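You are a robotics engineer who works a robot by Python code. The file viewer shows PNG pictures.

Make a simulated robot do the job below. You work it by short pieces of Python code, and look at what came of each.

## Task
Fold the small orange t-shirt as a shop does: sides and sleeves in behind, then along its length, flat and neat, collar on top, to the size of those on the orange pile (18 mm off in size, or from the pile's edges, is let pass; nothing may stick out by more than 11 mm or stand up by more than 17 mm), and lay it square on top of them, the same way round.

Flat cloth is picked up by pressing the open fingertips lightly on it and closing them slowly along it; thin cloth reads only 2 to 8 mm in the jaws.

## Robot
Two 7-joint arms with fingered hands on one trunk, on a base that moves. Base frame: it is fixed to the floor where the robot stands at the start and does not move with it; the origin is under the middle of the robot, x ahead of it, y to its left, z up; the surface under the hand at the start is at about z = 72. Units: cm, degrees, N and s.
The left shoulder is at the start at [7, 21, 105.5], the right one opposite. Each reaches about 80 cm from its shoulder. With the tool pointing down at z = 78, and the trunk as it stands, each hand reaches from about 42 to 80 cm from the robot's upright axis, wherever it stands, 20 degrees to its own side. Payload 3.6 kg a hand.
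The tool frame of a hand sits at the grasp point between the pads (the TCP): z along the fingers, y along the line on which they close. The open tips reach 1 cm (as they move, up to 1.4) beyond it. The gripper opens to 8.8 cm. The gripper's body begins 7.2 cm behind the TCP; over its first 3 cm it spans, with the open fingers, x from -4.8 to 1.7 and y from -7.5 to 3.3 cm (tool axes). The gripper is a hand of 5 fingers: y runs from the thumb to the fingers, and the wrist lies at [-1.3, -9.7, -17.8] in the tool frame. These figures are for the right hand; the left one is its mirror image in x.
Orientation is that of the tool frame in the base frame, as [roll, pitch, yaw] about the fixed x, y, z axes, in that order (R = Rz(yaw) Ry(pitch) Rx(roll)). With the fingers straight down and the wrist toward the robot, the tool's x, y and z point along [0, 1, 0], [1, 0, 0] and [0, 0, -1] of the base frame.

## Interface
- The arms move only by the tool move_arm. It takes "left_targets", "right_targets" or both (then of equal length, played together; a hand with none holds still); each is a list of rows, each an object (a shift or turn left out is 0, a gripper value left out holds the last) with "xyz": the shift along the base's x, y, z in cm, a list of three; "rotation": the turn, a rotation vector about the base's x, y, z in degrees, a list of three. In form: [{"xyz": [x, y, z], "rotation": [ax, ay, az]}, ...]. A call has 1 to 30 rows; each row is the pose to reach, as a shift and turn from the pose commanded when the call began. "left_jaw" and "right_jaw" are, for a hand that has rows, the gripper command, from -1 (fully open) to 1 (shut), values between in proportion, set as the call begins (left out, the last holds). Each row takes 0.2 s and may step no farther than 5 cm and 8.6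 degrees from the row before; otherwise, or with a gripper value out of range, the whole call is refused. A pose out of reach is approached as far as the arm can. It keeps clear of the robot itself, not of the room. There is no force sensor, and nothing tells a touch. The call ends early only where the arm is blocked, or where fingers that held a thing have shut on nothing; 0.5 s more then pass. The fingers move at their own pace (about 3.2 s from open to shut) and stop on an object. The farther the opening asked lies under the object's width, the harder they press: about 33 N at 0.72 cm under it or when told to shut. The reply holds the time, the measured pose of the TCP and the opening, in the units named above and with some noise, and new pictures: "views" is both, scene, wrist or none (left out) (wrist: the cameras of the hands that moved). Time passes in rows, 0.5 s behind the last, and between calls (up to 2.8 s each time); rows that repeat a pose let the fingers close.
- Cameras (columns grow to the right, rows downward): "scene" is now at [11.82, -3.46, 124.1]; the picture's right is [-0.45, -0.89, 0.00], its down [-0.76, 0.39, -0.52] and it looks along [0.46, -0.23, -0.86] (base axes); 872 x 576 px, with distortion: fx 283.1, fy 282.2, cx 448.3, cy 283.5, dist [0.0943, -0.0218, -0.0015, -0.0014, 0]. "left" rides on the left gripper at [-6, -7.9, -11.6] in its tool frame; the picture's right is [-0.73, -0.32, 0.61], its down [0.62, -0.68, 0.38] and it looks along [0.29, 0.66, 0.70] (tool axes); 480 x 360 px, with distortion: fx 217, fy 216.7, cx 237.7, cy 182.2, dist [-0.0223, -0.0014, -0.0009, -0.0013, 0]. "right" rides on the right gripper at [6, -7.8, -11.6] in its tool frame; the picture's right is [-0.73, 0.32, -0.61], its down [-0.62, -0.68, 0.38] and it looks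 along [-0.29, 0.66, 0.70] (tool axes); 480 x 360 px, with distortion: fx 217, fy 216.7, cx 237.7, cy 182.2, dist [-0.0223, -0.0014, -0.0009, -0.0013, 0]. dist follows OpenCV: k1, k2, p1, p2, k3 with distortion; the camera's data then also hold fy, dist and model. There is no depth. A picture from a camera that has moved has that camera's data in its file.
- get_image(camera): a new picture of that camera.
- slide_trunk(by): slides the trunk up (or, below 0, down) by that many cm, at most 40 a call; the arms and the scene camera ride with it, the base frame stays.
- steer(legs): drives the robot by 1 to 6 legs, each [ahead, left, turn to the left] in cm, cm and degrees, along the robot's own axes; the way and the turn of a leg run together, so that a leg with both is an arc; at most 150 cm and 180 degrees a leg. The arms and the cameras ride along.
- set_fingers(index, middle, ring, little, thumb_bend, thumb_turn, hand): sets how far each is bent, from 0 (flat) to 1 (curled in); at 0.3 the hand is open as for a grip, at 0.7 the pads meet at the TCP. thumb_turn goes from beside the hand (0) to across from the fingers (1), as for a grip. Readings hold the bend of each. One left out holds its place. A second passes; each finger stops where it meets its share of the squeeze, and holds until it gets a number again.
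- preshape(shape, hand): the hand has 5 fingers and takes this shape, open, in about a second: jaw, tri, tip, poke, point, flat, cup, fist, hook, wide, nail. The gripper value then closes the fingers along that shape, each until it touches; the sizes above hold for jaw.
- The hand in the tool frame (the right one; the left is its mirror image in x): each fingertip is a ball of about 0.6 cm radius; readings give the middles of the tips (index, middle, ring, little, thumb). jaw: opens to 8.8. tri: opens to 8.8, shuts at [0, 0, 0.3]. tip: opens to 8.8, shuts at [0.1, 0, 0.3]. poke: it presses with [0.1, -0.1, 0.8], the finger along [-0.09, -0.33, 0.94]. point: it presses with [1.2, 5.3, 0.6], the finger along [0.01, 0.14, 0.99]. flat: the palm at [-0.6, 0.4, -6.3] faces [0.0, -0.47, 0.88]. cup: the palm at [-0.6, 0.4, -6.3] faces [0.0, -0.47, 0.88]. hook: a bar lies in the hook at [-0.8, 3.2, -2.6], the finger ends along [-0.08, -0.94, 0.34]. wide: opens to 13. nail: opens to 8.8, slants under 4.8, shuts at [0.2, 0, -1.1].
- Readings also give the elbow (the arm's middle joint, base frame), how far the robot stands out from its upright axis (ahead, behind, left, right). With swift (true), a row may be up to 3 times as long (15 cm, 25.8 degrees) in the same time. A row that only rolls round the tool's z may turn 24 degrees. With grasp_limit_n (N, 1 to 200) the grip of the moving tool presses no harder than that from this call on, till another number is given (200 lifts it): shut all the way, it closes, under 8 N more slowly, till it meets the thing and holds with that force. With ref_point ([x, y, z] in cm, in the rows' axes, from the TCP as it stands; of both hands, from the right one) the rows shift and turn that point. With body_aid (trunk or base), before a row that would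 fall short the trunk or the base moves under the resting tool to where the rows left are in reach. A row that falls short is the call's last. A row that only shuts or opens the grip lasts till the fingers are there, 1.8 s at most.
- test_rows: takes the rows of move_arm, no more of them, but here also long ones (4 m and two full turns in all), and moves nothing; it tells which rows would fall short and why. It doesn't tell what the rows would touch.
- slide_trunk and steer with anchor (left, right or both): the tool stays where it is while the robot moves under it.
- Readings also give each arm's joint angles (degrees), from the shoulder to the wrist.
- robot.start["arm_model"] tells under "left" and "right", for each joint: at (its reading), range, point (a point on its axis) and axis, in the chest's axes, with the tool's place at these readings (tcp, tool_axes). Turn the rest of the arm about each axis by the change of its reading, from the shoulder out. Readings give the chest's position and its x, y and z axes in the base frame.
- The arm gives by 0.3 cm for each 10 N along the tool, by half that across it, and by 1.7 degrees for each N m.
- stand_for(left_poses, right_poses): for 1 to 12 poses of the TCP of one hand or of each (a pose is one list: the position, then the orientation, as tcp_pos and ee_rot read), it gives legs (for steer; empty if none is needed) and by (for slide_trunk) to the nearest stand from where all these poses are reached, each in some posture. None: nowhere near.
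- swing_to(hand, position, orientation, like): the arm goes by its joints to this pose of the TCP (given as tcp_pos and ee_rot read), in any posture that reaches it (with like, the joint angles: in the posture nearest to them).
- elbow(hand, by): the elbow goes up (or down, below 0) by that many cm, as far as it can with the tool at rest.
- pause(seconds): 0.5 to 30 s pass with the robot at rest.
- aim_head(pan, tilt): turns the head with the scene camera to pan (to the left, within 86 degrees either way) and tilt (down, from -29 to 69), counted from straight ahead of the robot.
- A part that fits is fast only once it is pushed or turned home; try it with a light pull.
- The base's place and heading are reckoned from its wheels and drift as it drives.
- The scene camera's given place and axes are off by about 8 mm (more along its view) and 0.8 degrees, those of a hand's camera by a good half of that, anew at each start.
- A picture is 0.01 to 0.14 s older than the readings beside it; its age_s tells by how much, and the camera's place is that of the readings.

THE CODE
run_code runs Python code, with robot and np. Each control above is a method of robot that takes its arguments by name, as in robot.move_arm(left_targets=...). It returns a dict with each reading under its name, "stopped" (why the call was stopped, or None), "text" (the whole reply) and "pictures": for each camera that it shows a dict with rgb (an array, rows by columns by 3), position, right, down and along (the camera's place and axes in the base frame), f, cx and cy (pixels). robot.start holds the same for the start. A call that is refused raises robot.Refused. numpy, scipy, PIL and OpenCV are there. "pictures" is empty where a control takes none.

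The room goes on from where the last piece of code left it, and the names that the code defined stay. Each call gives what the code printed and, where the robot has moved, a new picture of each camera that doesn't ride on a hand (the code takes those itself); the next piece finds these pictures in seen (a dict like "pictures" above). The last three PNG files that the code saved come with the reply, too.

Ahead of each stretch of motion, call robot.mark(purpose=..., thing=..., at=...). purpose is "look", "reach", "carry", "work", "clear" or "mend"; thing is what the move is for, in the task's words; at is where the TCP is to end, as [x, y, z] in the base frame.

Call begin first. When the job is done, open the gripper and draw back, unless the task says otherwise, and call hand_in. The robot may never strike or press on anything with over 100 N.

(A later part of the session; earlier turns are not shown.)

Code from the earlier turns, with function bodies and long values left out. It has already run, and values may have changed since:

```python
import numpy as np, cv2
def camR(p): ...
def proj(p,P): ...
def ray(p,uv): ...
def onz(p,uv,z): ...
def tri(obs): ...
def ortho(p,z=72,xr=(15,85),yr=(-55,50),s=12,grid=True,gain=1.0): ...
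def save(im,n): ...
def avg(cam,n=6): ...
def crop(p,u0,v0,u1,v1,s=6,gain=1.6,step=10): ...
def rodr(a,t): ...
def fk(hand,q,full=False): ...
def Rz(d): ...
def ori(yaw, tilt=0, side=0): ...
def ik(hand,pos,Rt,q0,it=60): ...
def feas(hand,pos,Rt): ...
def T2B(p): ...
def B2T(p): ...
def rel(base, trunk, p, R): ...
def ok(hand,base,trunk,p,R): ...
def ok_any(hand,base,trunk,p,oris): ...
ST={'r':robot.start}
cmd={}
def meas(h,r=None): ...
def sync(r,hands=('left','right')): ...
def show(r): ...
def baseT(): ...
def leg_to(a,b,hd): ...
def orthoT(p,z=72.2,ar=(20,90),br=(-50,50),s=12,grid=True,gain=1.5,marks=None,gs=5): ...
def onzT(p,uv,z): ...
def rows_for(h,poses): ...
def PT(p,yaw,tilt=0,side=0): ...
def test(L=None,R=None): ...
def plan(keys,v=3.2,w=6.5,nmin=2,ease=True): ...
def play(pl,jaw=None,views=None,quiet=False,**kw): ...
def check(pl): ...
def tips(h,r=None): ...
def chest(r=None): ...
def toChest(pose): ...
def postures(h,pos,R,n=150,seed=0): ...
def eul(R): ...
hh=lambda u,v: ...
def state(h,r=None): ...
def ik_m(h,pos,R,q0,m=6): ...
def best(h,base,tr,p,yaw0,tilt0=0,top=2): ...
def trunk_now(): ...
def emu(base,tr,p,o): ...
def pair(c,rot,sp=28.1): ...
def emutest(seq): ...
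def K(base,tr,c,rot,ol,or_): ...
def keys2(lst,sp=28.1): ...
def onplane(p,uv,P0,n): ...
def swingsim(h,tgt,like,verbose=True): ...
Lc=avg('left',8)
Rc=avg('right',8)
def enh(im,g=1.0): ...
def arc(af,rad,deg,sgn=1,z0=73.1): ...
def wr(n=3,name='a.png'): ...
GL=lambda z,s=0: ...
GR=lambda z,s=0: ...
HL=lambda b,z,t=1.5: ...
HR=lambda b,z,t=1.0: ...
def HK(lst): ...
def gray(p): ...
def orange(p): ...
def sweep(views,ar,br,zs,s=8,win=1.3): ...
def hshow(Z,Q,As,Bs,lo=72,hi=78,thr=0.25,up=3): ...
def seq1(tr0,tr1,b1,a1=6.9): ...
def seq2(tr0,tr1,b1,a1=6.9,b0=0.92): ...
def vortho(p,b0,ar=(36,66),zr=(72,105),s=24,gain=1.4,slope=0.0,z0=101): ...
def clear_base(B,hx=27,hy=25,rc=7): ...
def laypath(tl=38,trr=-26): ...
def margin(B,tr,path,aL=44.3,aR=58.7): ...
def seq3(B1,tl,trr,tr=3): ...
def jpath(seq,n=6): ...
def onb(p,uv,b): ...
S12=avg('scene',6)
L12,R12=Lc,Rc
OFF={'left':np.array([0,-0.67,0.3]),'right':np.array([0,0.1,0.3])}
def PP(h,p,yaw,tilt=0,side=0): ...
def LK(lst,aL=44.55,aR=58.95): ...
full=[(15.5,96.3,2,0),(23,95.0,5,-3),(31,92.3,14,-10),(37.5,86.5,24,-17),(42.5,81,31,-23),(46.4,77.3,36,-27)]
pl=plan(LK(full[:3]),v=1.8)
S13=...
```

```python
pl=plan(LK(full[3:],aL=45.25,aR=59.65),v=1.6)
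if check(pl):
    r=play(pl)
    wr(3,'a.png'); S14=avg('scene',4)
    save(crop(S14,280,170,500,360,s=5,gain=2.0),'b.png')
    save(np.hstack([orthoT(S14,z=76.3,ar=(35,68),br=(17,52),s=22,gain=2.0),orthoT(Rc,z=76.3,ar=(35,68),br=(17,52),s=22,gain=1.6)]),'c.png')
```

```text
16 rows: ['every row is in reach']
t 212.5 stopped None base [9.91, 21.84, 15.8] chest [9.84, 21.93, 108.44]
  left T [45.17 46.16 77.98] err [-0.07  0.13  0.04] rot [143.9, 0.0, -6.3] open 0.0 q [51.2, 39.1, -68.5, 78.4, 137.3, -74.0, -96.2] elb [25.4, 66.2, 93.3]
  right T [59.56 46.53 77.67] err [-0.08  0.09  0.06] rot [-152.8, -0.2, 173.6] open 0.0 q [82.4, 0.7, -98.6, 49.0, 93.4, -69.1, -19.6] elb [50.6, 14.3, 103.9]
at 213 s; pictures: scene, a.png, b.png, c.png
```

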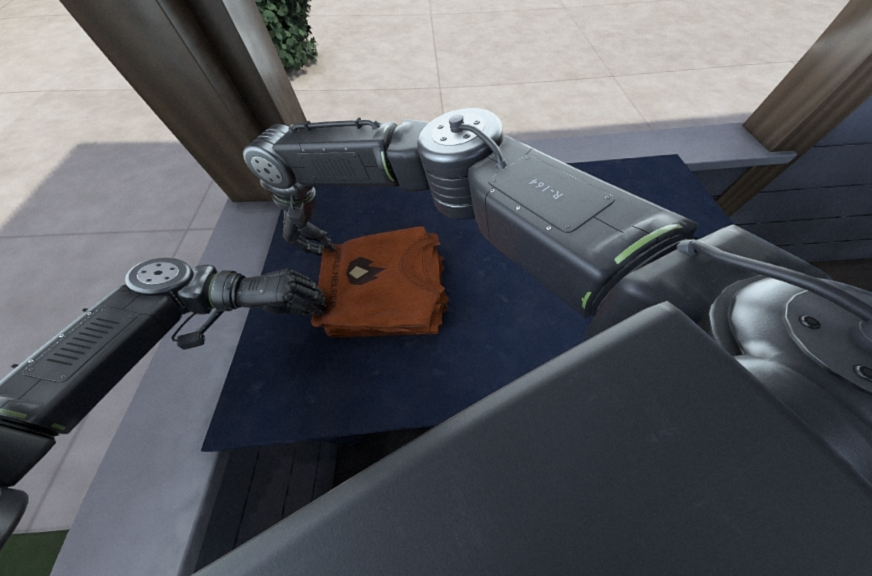

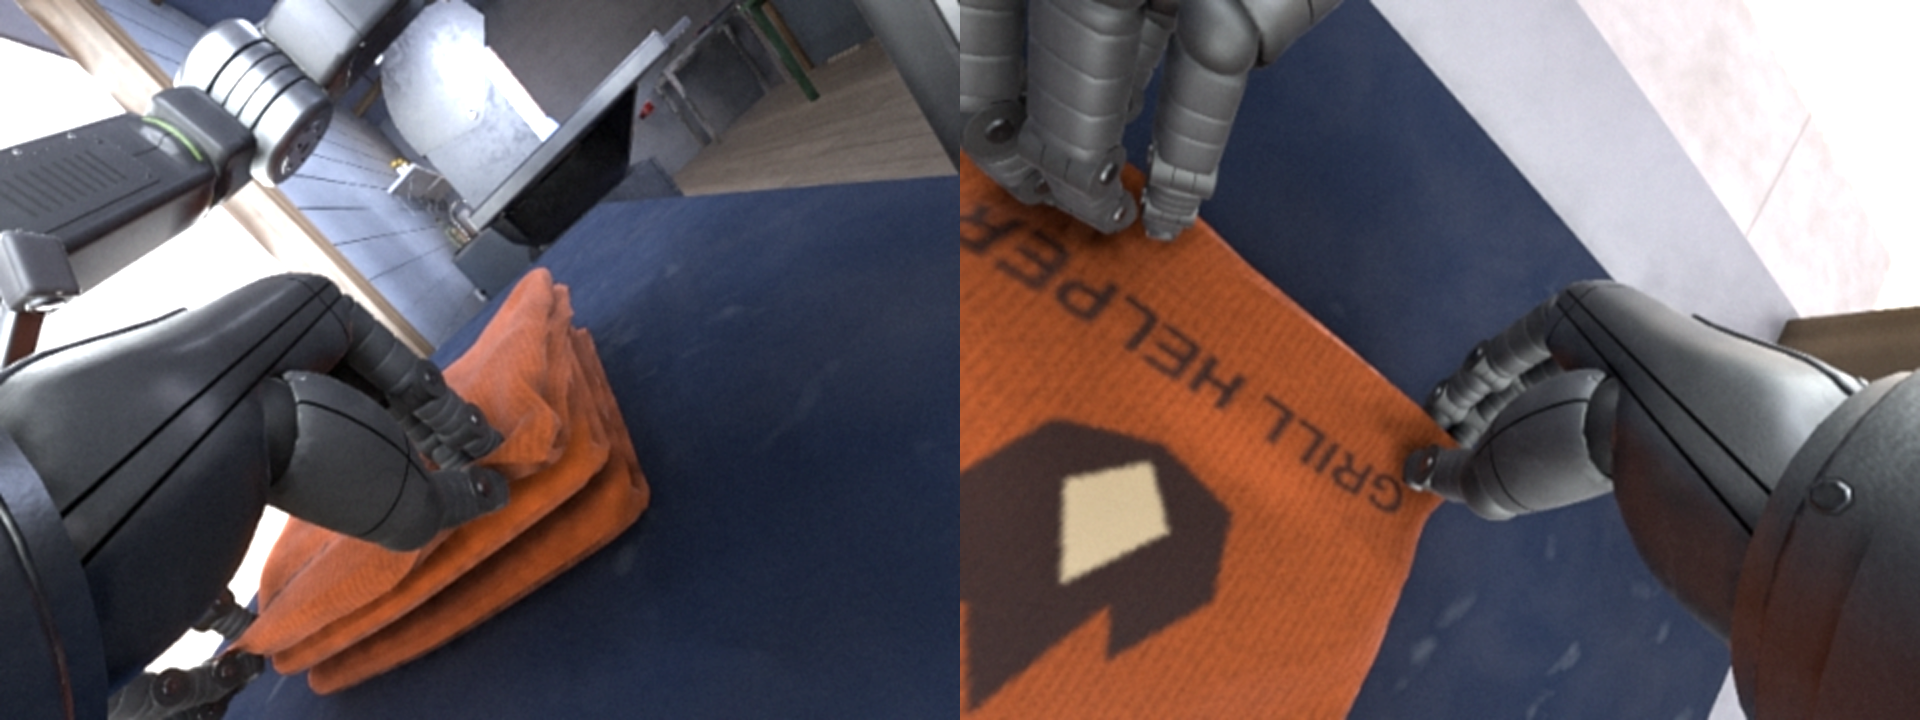

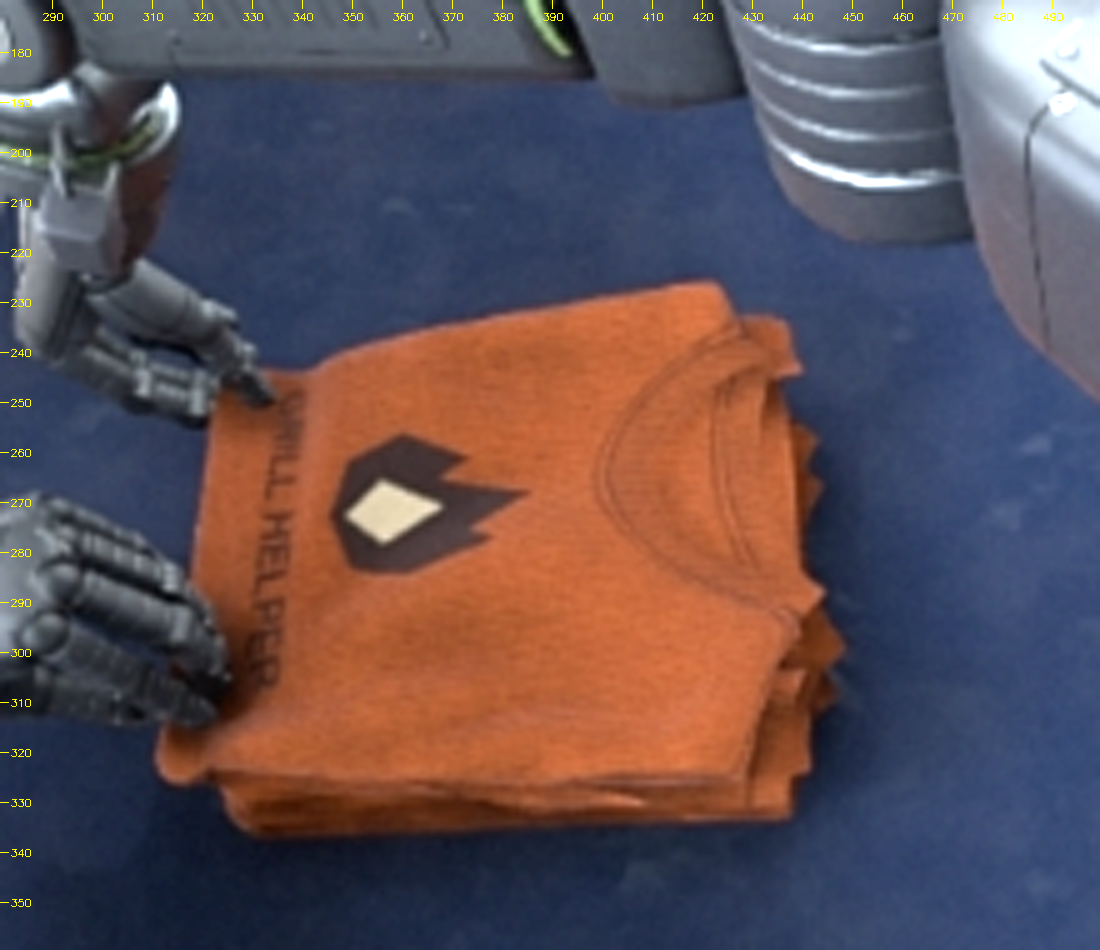

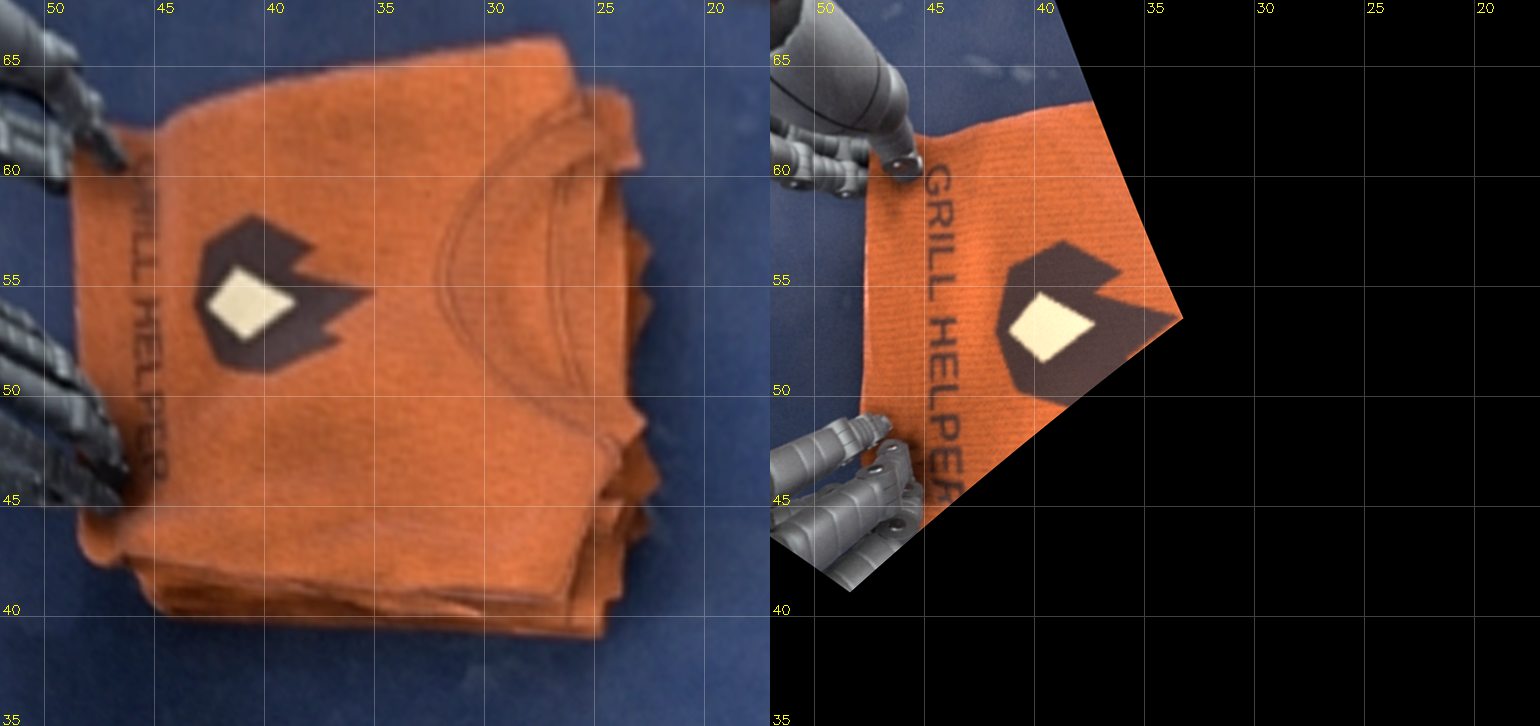

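```python
B1=tuple(baseT()); 
for b0 in (-1,-2.5):
    B0=(7,b0,0.5); s=[]
    def add(B,b,z,tl,tr,aL=44.3,aR=58.7): s.append((B,3,[aL,b,z],(-90,tl,0),[aR,b,z],(90,tr,0)))
    add(B1,37,88,22,-16); add(B1,25,100,6,-3); add(B1,16,102,2,0); add(B0,16,102,2,0); add(B0,17,96,0,0); add(B0,4,88,-10,10); add(B0,-9.5,74.3,-24,28)
    add(B0,0,80,0,0); add(B0,11,73.8,0,0); add(B0,-10,85,5,-3); add(B0,-34.5,73.5,-10,10)
    emutest(s); jpath(s)
```

```text
['left hand would fall short: row 11 (row 11: joint 2 at its end (1 is at the shoulder); short by 5.4 cm and 3.0 degrees; no clear posture reaches the last pose from here; it does with the base 0.0 cm ahead and -10.0 to the left; it does with the tool turned by [-15.0, -26.0, -4.0] degrees about the base axes; with body_aid the robot looks for a place from which the rows are in reach)']
left
   (np.float64(7.453555714332403), np.float64(22.79557429005338), np.float64(22.1)) [44.3, 37, 88] 22 [ 68.  38. -76. 104. 123. -59. -62.] 0.0 elbow [22. 70. 99.]
   (np.float64(7.453555714332403), np.float64(22.79557429005338), np.float64(22.1)) [44.3, 25, 100] 6 [ 94.  16. -79. 104. 115. -61. -26.] 0.0 elbow [ 32.  62. 111.]
   (np.float64(7.453555714332403), np.float64(22.79557429005338), np.float64(22.1)) [44.3, 16, 102] 2 [101.  -1. -81.  93. 113. -61. -18.] 0.05 elbow [ 35.  53. 115.]
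   (7, -1, 0.5) [44.3, 16, 102] 2 [ 95.  67. -74. 121. 124. -74. -34.] 0.01 elbow [ 28.  48. 110.]
   (7, -1, 0.5) [44.3, 17, 96] 0 [ 89.  70. -78. 124. 118. -69. -38.] 0.02 elbow [ 26.  48. 109.]
   (7, -1, 0.5) [44.3, 4, 88] -10 [ 87.  42. -89. 124.  92. -64. -10.] 0.0 elbow [ 38.  39. 107.]
   (7, -1, 0.5) [44.3, -9.5, 74.3] -24 [  78.    5. -102.   95.   76.  -65.    2.] 0.0 elbow [ 44.  21. 101.]
   (7, -1, 0.5) [44.3, 0, 80] 0 [ 76.  39. -95. 119.  81. -47. -13.] 0.01 elbow [ 38.  38. 102.]
   (7, -1, 0.5) [44.3, 11, 73.8] 0 [ 69.  57. -99. 117.  90. -41. -39.] 0.0 elbow [ 31.  44. 101.]
   (7, -1, 0.5) [44.3, -10, 85] 5 [ 79.  24. -91. 113.  80. -47.  -1.] 0.0 elbow [ 42.  30. 103.]
   (7, -1, 0.5) [44.3, -34.5, 73.5] -10 [ 57. -20. -83.  55.  58. -60.  -8.] 9.11 elbow [37.  7. 93.]
right
   (np.float64(7.453555714332403), np.float64(22.79557429005338), np.float64(22.1)) [58.7, 37, 88] -16 [ 91.  30. -93.  89.  95. -67. -10.] 0.0 elbow [ 52.   4. 109.]
   (np.float64(7.453555714332403), np.float64(22.79557429005338), np.float64(22.1)) [58.7, 25, 100] -3 [ 98.  58. -82. 105. 109. -70. -20.] 0.0 elbow [ 48. -10. 112.]
   (np.float64(7.453555714332403), np.float64(22.79557429005338), np.float64(22.1)) [58.7, 16, 102] 0 [ 98.  73. -79. 108. 117. -75. -31.] 0.03 elbow [ 43. -16. 111.]
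   (7, -1, 0.5) [58.7, 16, 102] 0 [ 99.  -2. -82.  58. 112. -69. -30.] 0.0 elbow [ 44. -17. 114.]
   (7, -1, 0.5) [58.7, 17, 96] 0 [ 94.  -3. -85.  60. 109. -63. -30.] 0.01 elbow [ 44. -17. 111.]
   (7, -1, 0.5) [58.7, 4, 88] 10 [ 80.  25. -83.  85. 109. -52. -40.] 0.0 elbow [ 43. -32. 104.]
   (7, -1, 0.5) [58.7, -9.5, 74.3] 28 [ 51.  39. -68.  73. 131. -56. -89.] 0.01 elbow [ 35. -39.  93.]
   (7, -1, 0.5) [58.7, 0, 80] 0 [ 77.  26. -90.  83. 103. -53. -42.] 0.0 elbow [ 42. -33. 102.]
   (7, -1, 0.5) [58.7, 11, 73.8] 0 [ 71.   5. -92.  62. 100. -48. -43.] 0.0 elbow [ 43. -22.  98.]
   (7, -1, 0.5) [58.7, -10, 85] -3 [ 82.  40. -88.  90. 108. -62. -46.] 0.0 elbow [ 39. -39. 105.]
   (7, -1, 0.5) [58.7, -34.5, 73.5] 10 [  61.   53.  -79.   54.  132.  -76. -104.] 0.03 elbow [ 33. -45.  99.]
['left hand would fall short: row 11 (row 11: joint 2 at its end (1 is at the shoulder); short by 4.1 cm and 2.0 degrees; no clear posture reaches the last pose from here; it does with the base 0.0 cm ahead and -10.0 to the left; it does with the tool turned by [-15.0, -26.0, -4.0] degrees about the base axes; with body_aid the robot looks for a place from which the rows are in reach)']
left
   (np.float64(7.453555714332403), np.float64(22.79557429005338), np.float64(22.1)) [44.3, 37, 88] 22 [ 68.  38. -76. 104. 123. -59. -62.] 0.0 elbow [22. 70. 99.]
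   (np.float64(7.453555714332403), np.float64(22.79557429005338), np.float64(22.1)) [44.3, 25, 100] 6 [ 94.  16. -79. 104. 115. -61. -26.] 0.0 elbow [ 32.  62. 111.]
   (np.float64(7.453555714332403), np.float64(22.79557429005338), np.float64(22.1)) [44.3, 16, 102] 2 [101.  -1. -81.  93. 113. -61. -18.] 0.05 elbow [ 35.  53. 115.]
   (7, -2.5, 0.5) [44.3, 16, 102] 2 [ 94.  70. -73. 121. 125. -75. -37.] 0.01 elbow [ 27.  47. 110.]
   (7, -2.5, 0.5) [44.3, 17, 96] 0 [ 88.  72. -77. 124. 119. -71. -41.] 0.02 elbow [ 25.  47. 109.]
   (7, -2.5, 0.5) [44.3, 4, 88] -10 [ 86.  45. -89. 124.  93. -64. -12.] 0.0 elbow [ 37.  38. 107.]
   (7, -2.5, 0.5) [44.3, -9.5, 74.3] -24 [  77.    8. -102.   97.   75.  -65.    2.] 0.0 elbow [ 43.  21. 101.]
   (7, -2.5, 0.5) [44.3, 0, 80] 0 [ 75.  42. -94. 120.  83. -47. -15.] 0.01 elbow [ 37.  37. 102.]
   (7, -2.5, 0.5) [44.3, 11, 73.8] 0 [ 68.  59. -97. 117.  92. -42. -42.] 0.0 elbow [ 30.  44. 101.]
   (7, -2.5, 0.5) [44.3, -10, 85] 5 [ 79.  27. -91. 115.  81. -47.  -3.] 0.0 elbow [ 42.  30. 103.]
   (7, -2.5, 0.5) [44.3, -34.5, 73.5] -10 [ 55. -20. -79.  57.  54. -62.  -9.] 7.85 elbow [37.  6. 93.]
right
   (np.float64(7.453555714332403), np.float64(22.79557429005338), np.float64(22.1)) [58.7, 37, 88] -16 [ 91.  30. -93.  89.  95. -67. -10.] 0.0 elbow [ 52.   4. 109.]
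   (np.float64(7.453555714332403), np.float64(22.79557429005338), np.float64(22.1)) [58.7, 25, 100] -3 [ 98.  58. -82. 105. 109. -70. -20.] 0.0 elbow [ 48. -10. 112.]
   (np.float64(7.453555714332403), np.float64(22.79557429005338), np.float64(22.1)) [58.7, 16, 102] 0 [ 98.  73. -79. 108. 117. -75. -31.] 0.03 elbow [ 43. -16. 111.]
   (7, -2.5, 0.5) [58.7, 16, 102] 0 [ 99.  -5. -82.  54. 112. -69. -30.] 0.0 elbow [ 44. -17. 114.]
   (7, -2.5, 0.5) [58.7, 17, 96] 0 [ 94.  -6. -85.  56. 109. -63. -31.] 0.01 elbow [ 44. -17. 111.]
   (7, -2.5, 0.5) [58.7, 4, 88] 10 [ 80.  23. -84.  83. 108. -52. -39.] 0.0 elbow [ 43. -32. 104.]
   (7, -2.5, 0.5) [58.7, -9.5, 74.3] 28 [ 51.  37. -68.  73. 130. -55. -88.] 0.01 elbow [ 35. -40.  93.]
   (7, -2.5, 0.5) [58.7, 0, 80] 0 [ 77.  24. -90.  81. 102. -52. -41.] 0.0 elbow [ 43. -33. 102.]
   (7, -2.5, 0.5) [58.7, 11, 73.8] 0 [ 71.   3. -92.  59. 100. -48. -43.] 0.0 elbow [ 43. -22.  98.]
   (7, -2.5, 0.5) [58.7, -10, 85] -3 [ 82.  38. -88.  90. 107. -61. -45.] 0.0 elbow [ 40. -40. 105.]
   (7, -2.5, 0.5) [58.7, -34.5, 73.5] 10 [  61.   54.  -79.   58.  131.  -74. -102.] 0.02 elbow [ 32. -46.  99.]
at 216 s; pictures: scene
```

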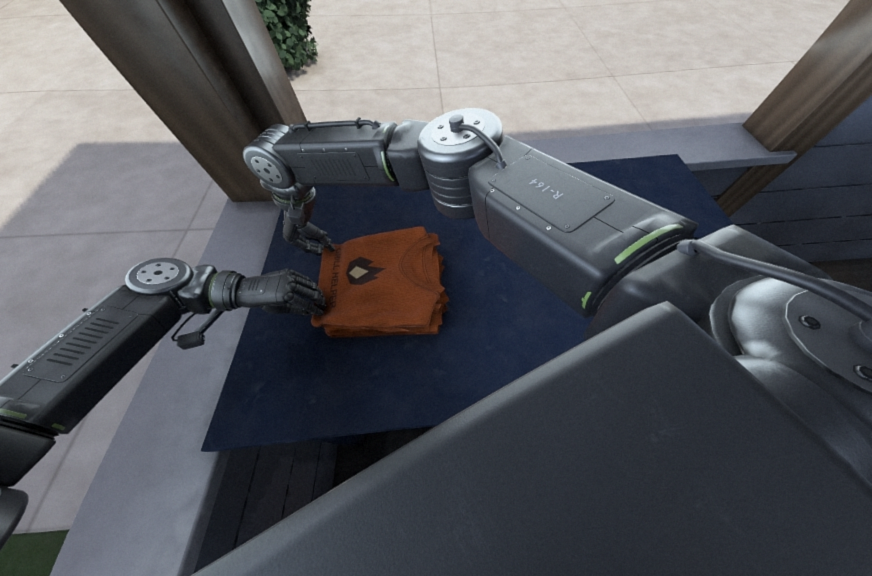

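```python
robot.mark(purpose='mend',thing='small orange t-shirt, back to the table to refold its sides',at=T2B([44.3,-6.5,74.3]).round(1).tolist())
back=[(42.5,82,31,-23),(37,88.5,22,-16),(30,96,12,-8),(24,100,5,-3),(20.5,96.5,2,0),(15.5,93.8,0,2),(11,90.8,-4,6)]
pl=plan(LK(back,aL=44.3,aR=58.7),v=2.2)
if check(pl):
    r=play(pl)
    wr(2,'a.png'); S15=avg('scene',3)
    save(crop(S15,330,130,600,360,s=4,gain=2.0),'b.png')
```

```text
25 rows: ['every row is in reach']
t 222.0 stopped None base [9.91, 21.84, 15.8] chest [9.88, 21.64, 108.32]
  left T [44.3  10.33 91.01] err [ 0.01  0.02 -0.04] rot [-176.1, -0.1, -6.3] open 0.0 q [94.7, -13.3, -91.8, 87.1, 102.6, -55.0, -14.9] elb [41.2, 42.5, 110.6]
  right T [58.67 10.82 91.12] err [-0.04 -0.04  0.03] rot [174.1, 0.0, 173.6] open 0.0 q [85.5, 85.8, -85.8, 111.4, 121.3, -59.4, -50.9] elb [35.5, -24.2, 108.1]
at 222 s; pictures: scene, a.png, b.png
```

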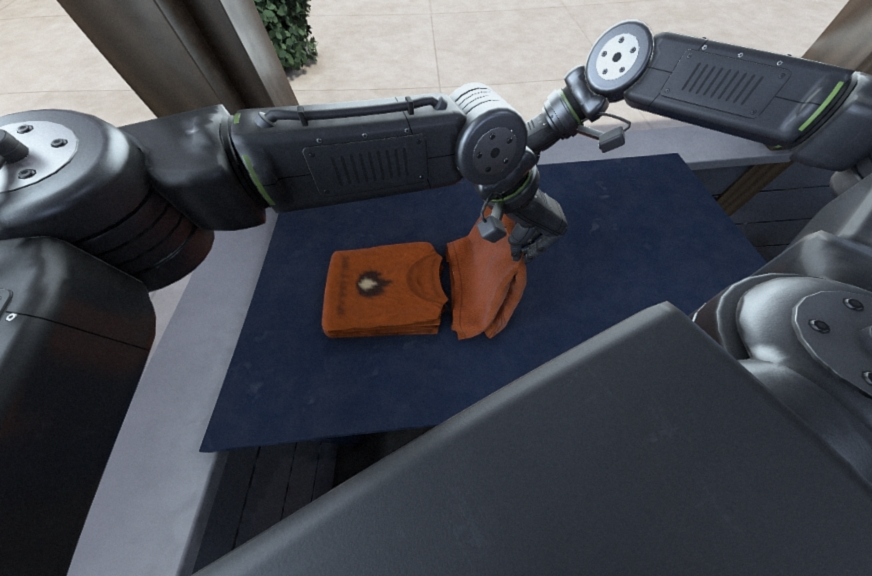

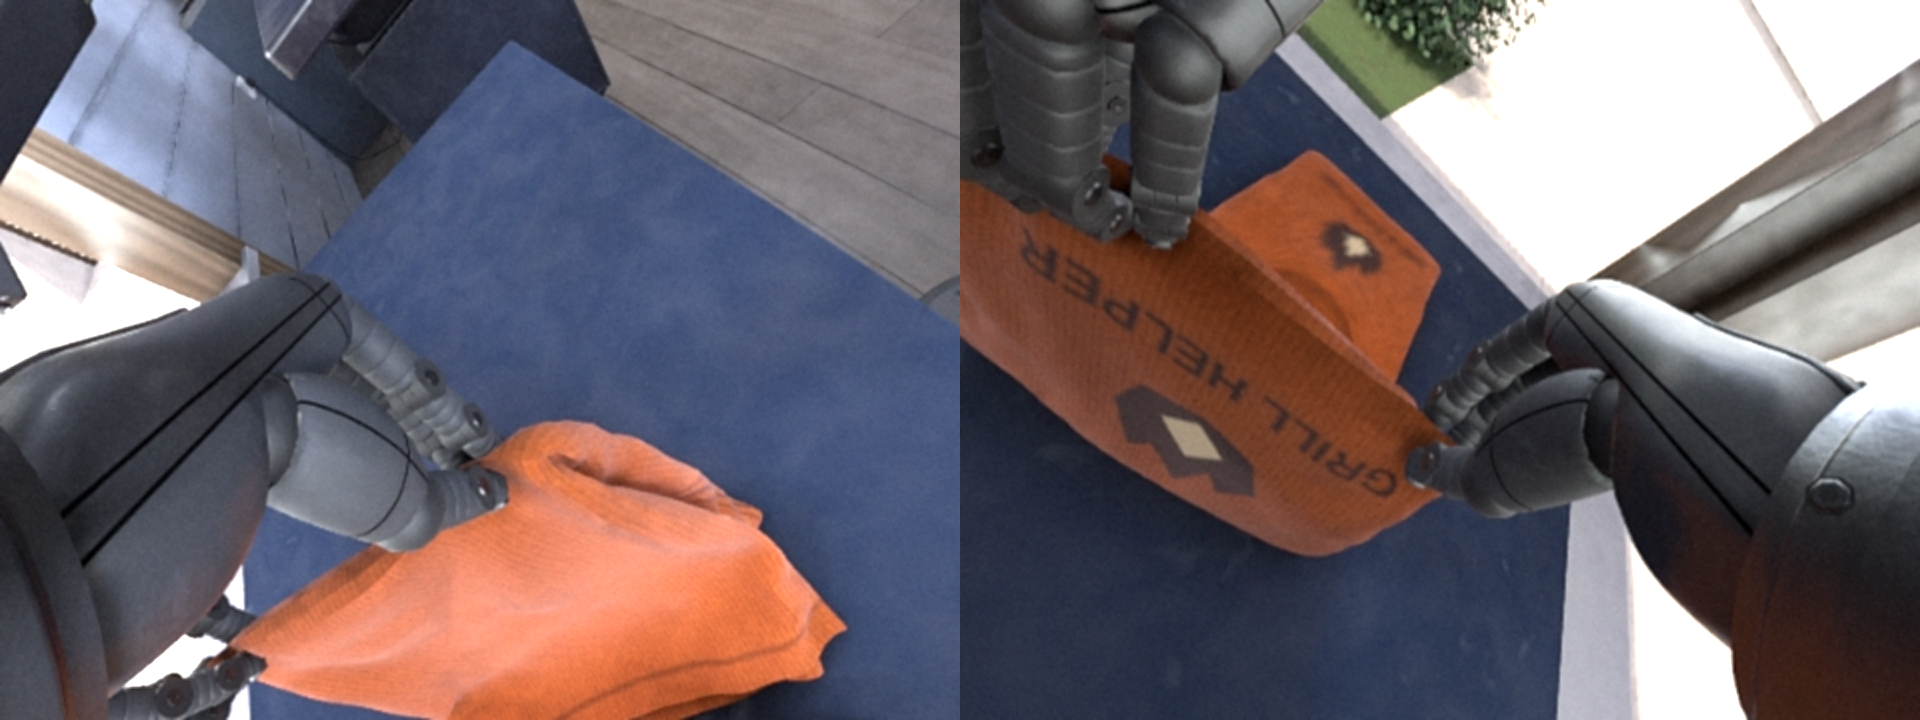

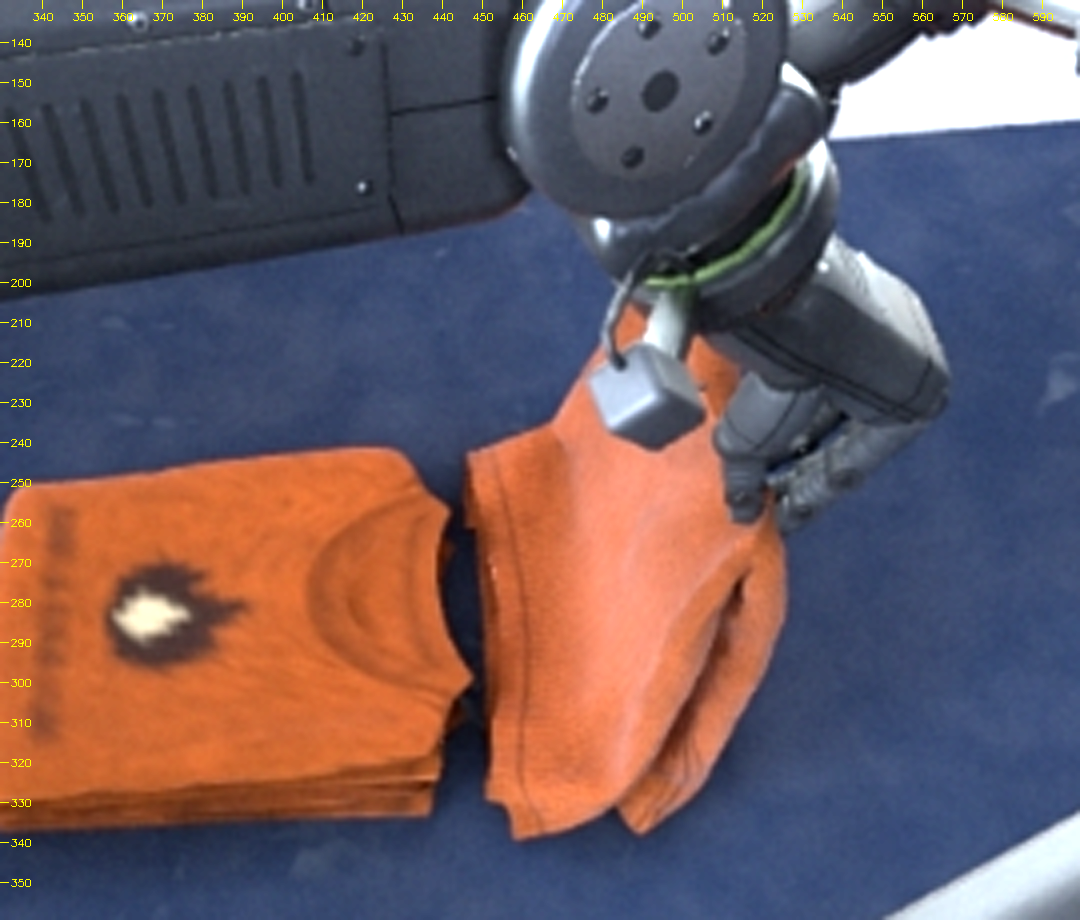

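```python
r=robot.steer(legs=[leg_to(7,-1.5,0.5)],anchor='both'); ST['r']=r; sync(r); show(r); print(r['stopped'],baseT())
if not r['stopped']:
    pl=plan(LK([(5,86.3,-10,12),(-1.5,79.5,-18,22),(-7,74.6,-24,28)],aL=44.3,aR=58.7),v=1.8)
    if check(pl):
        r=play(pl)
        wr(2,'a.png'); S16=avg('scene',3)
        save(orthoT(S16,z=74,ar=(33,70),br=(-15,35),s=20,gain=1.8),'b.png')
```

```text
t 227.9 stopped None base [6.58, -2.89, -6.4] chest [6.81, -2.83, 108.37]
  left T [44.36  9.44 91.05] err [0. 0. 0.] rot [-176.2, 0.2, -6.8] open 0.0 q [95.2, 59.0, -93.4, 127.3, 106.8, -58.9, -26.5] elb [36.4, 39.9, 109.9]
  right T [58.76  9.86 91.05] err [0. 0. 0.] rot [174.0, 0.2, 173.2] open 0.0 q [89.0, 12.4, -89.3, 76.8, 109.9, -51.8, -32.3] elb [41.2, -31.6, 107.9]
None [ 6.86 -2.15 -0.1 ]
16 rows: ['every row is in reach']
t 231.6 stopped None base [6.58, -2.88, -6.4] chest [6.78, -3.06, 108.42]
  left T [44.23 -7.92 74.65] err [-0.09 -0.18  0.05] rot [-155.8, -0.1, -6.4] open 0.0 q [83.7, 9.8, -108.1, 101.1, 78.6, -59.8, 4.0] elb [46.2, 16.5, 104.2]
  right T [58.64 -7.44 74.8 ] err [-0.08 -0.2  -0.02] rot [151.7, 0.0, 173.7] open 0.0 q [52.1, 36.1, -69.7, 75.0, 129.0, -52.5, -85.1] elb [30.8, -42.7, 93.0]
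at 232 s; pictures: scene, a.png, b.png
```

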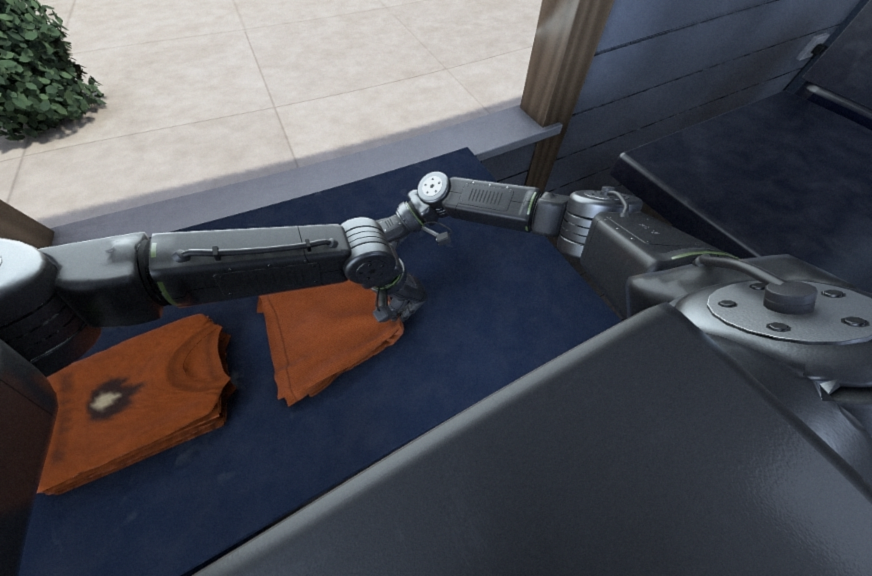

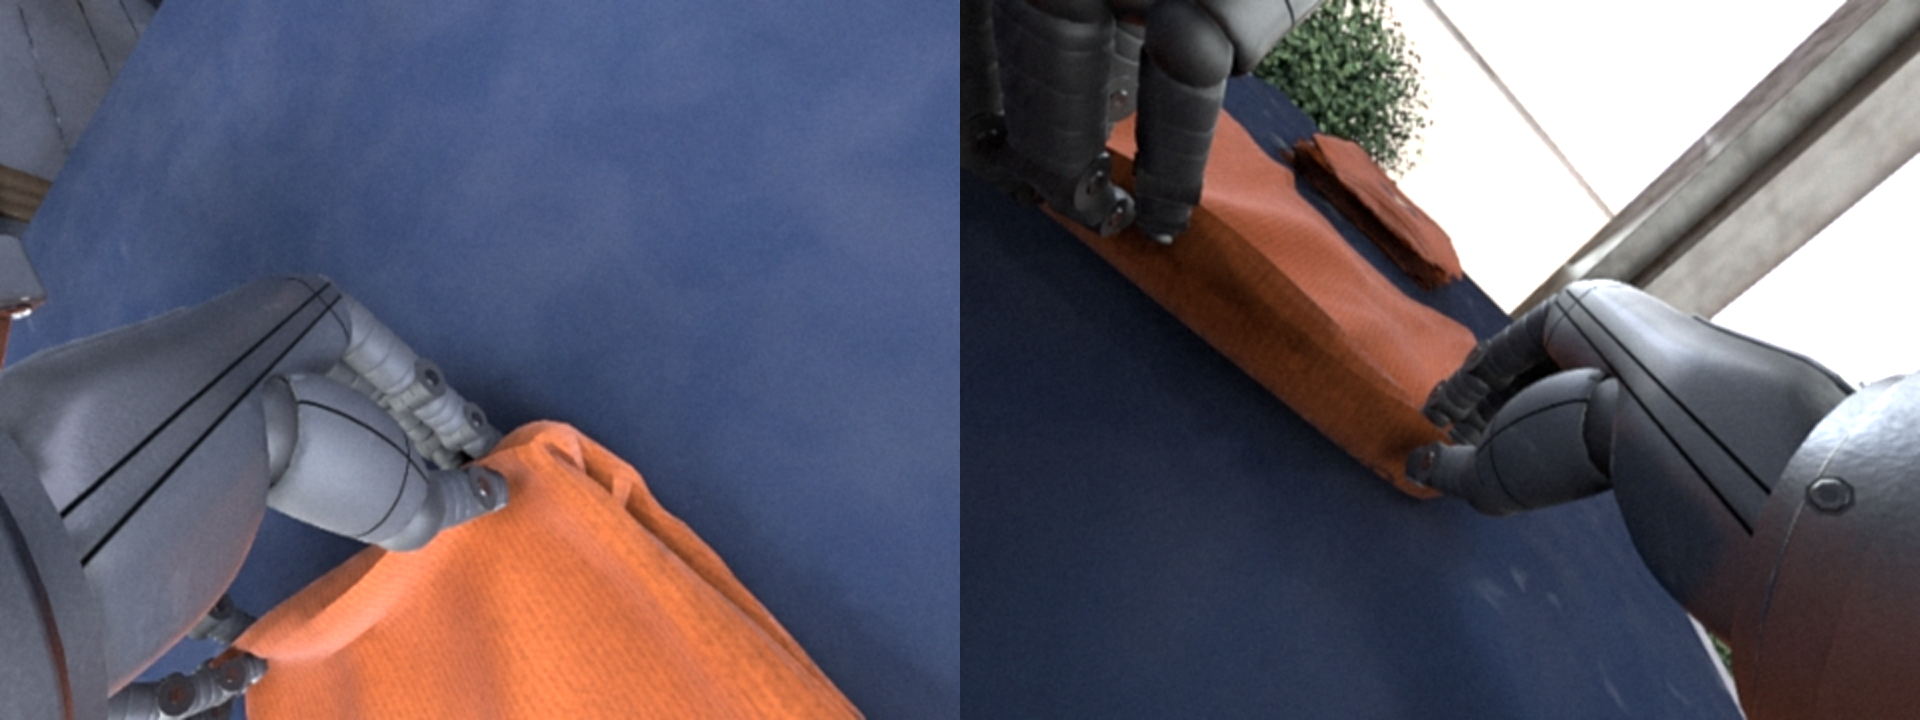

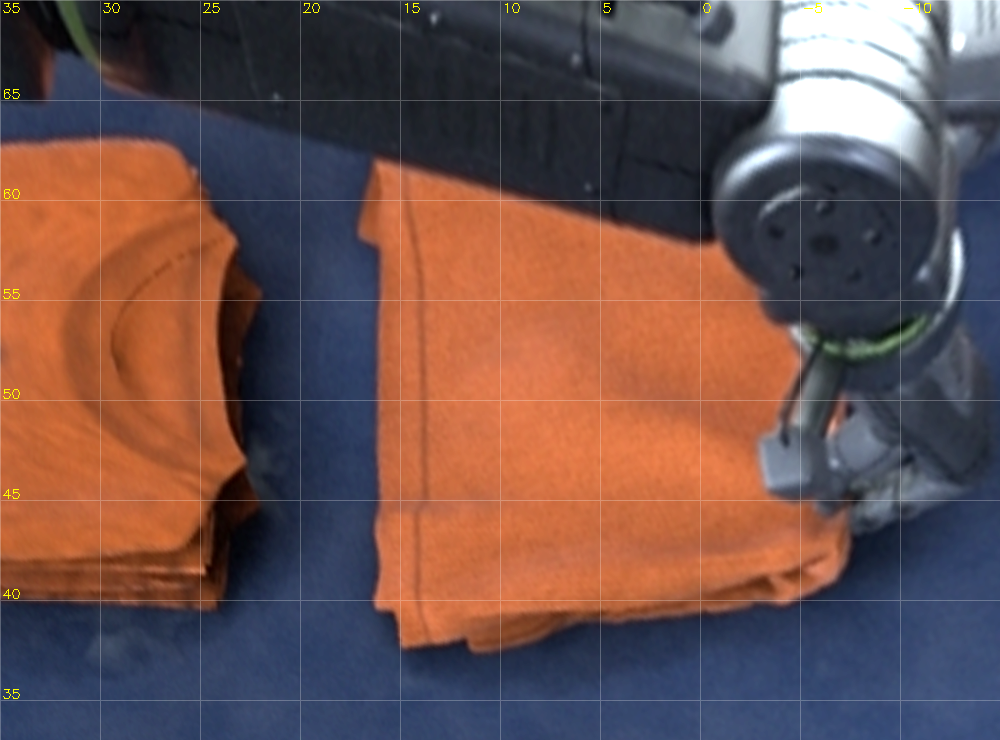

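```python
robot.mark(purpose='clear',thing='folded edge of the t-shirt',at=T2B([44.3,-9.5,78]).round(1).tolist())
pl={h:[cmd[h]]*3 for h in cmd}
r=play(pl,jaw=0.47,quiet=True)
robot.mark(purpose='reach',thing='hem corners of the t-shirt',at=T2B([41.5,15.3,73]).round(1).tolist())
pl=plan({'left':[PT([44.3,-9.2,78.3],-90,-20),PT([43.3,-2,82.5],-90,-8),PT([41.7,13,80.5],-90,4),PT([41.5,15.3,78.5],-90,5)],
         'right':[PT([58.7,-9.0,78.3],90,24),PT([59.3,-2,82.5],90,10),PT([60,13,80.5],90,-4),PT([60,15.3,78.5],90,-5)]},v=3.2)
if check(pl):
    r=play(pl)
    wr(4,'a.png'); S17=avg('scene',4)
    mk=[t[:2] for h in ['left','right'] for t in tips(h)[[0,1,2,4]]]
    save(np.hstack([orthoT(p,z=73.3,ar=(34,68),br=(2,24),s=26,gain=g,marks=mk) for p,g in ((Lc,1.2),(Rc,1.4),(S17,1.8))]),'b.png')
    save(orthoT(S17,z=74,ar=(33,70),br=(-15,35),s=20,gain=1.8),'c.png')
```

```text
12 rows: ['every row is in reach']
t 237.6 stopped None base [6.58, -2.88, -6.4] chest [6.77, -2.79, 108.32]
  left T [41.48 15.11 78.53] err [-0.04 -0.18  0.03] rot [175.1, 0.0, -6.4] open 2.37 q [75.5, 73.1, -100.4, 126.0, 105.7, -41.9, -53.7] elb [29.8, 44.4, 104.9]
  right T [59.95 15.09 78.5 ] err [-0.08 -0.2   0.  ] rot [-175.2, 0.2, 173.8] open 2.44 q [78.0, -8.0, -92.7, 48.4, 102.0, -55.0, -40.5] elb [41.1, -20.6, 102.0]
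at 238 s; pictures: scene, a.png, b.png, c.png
```

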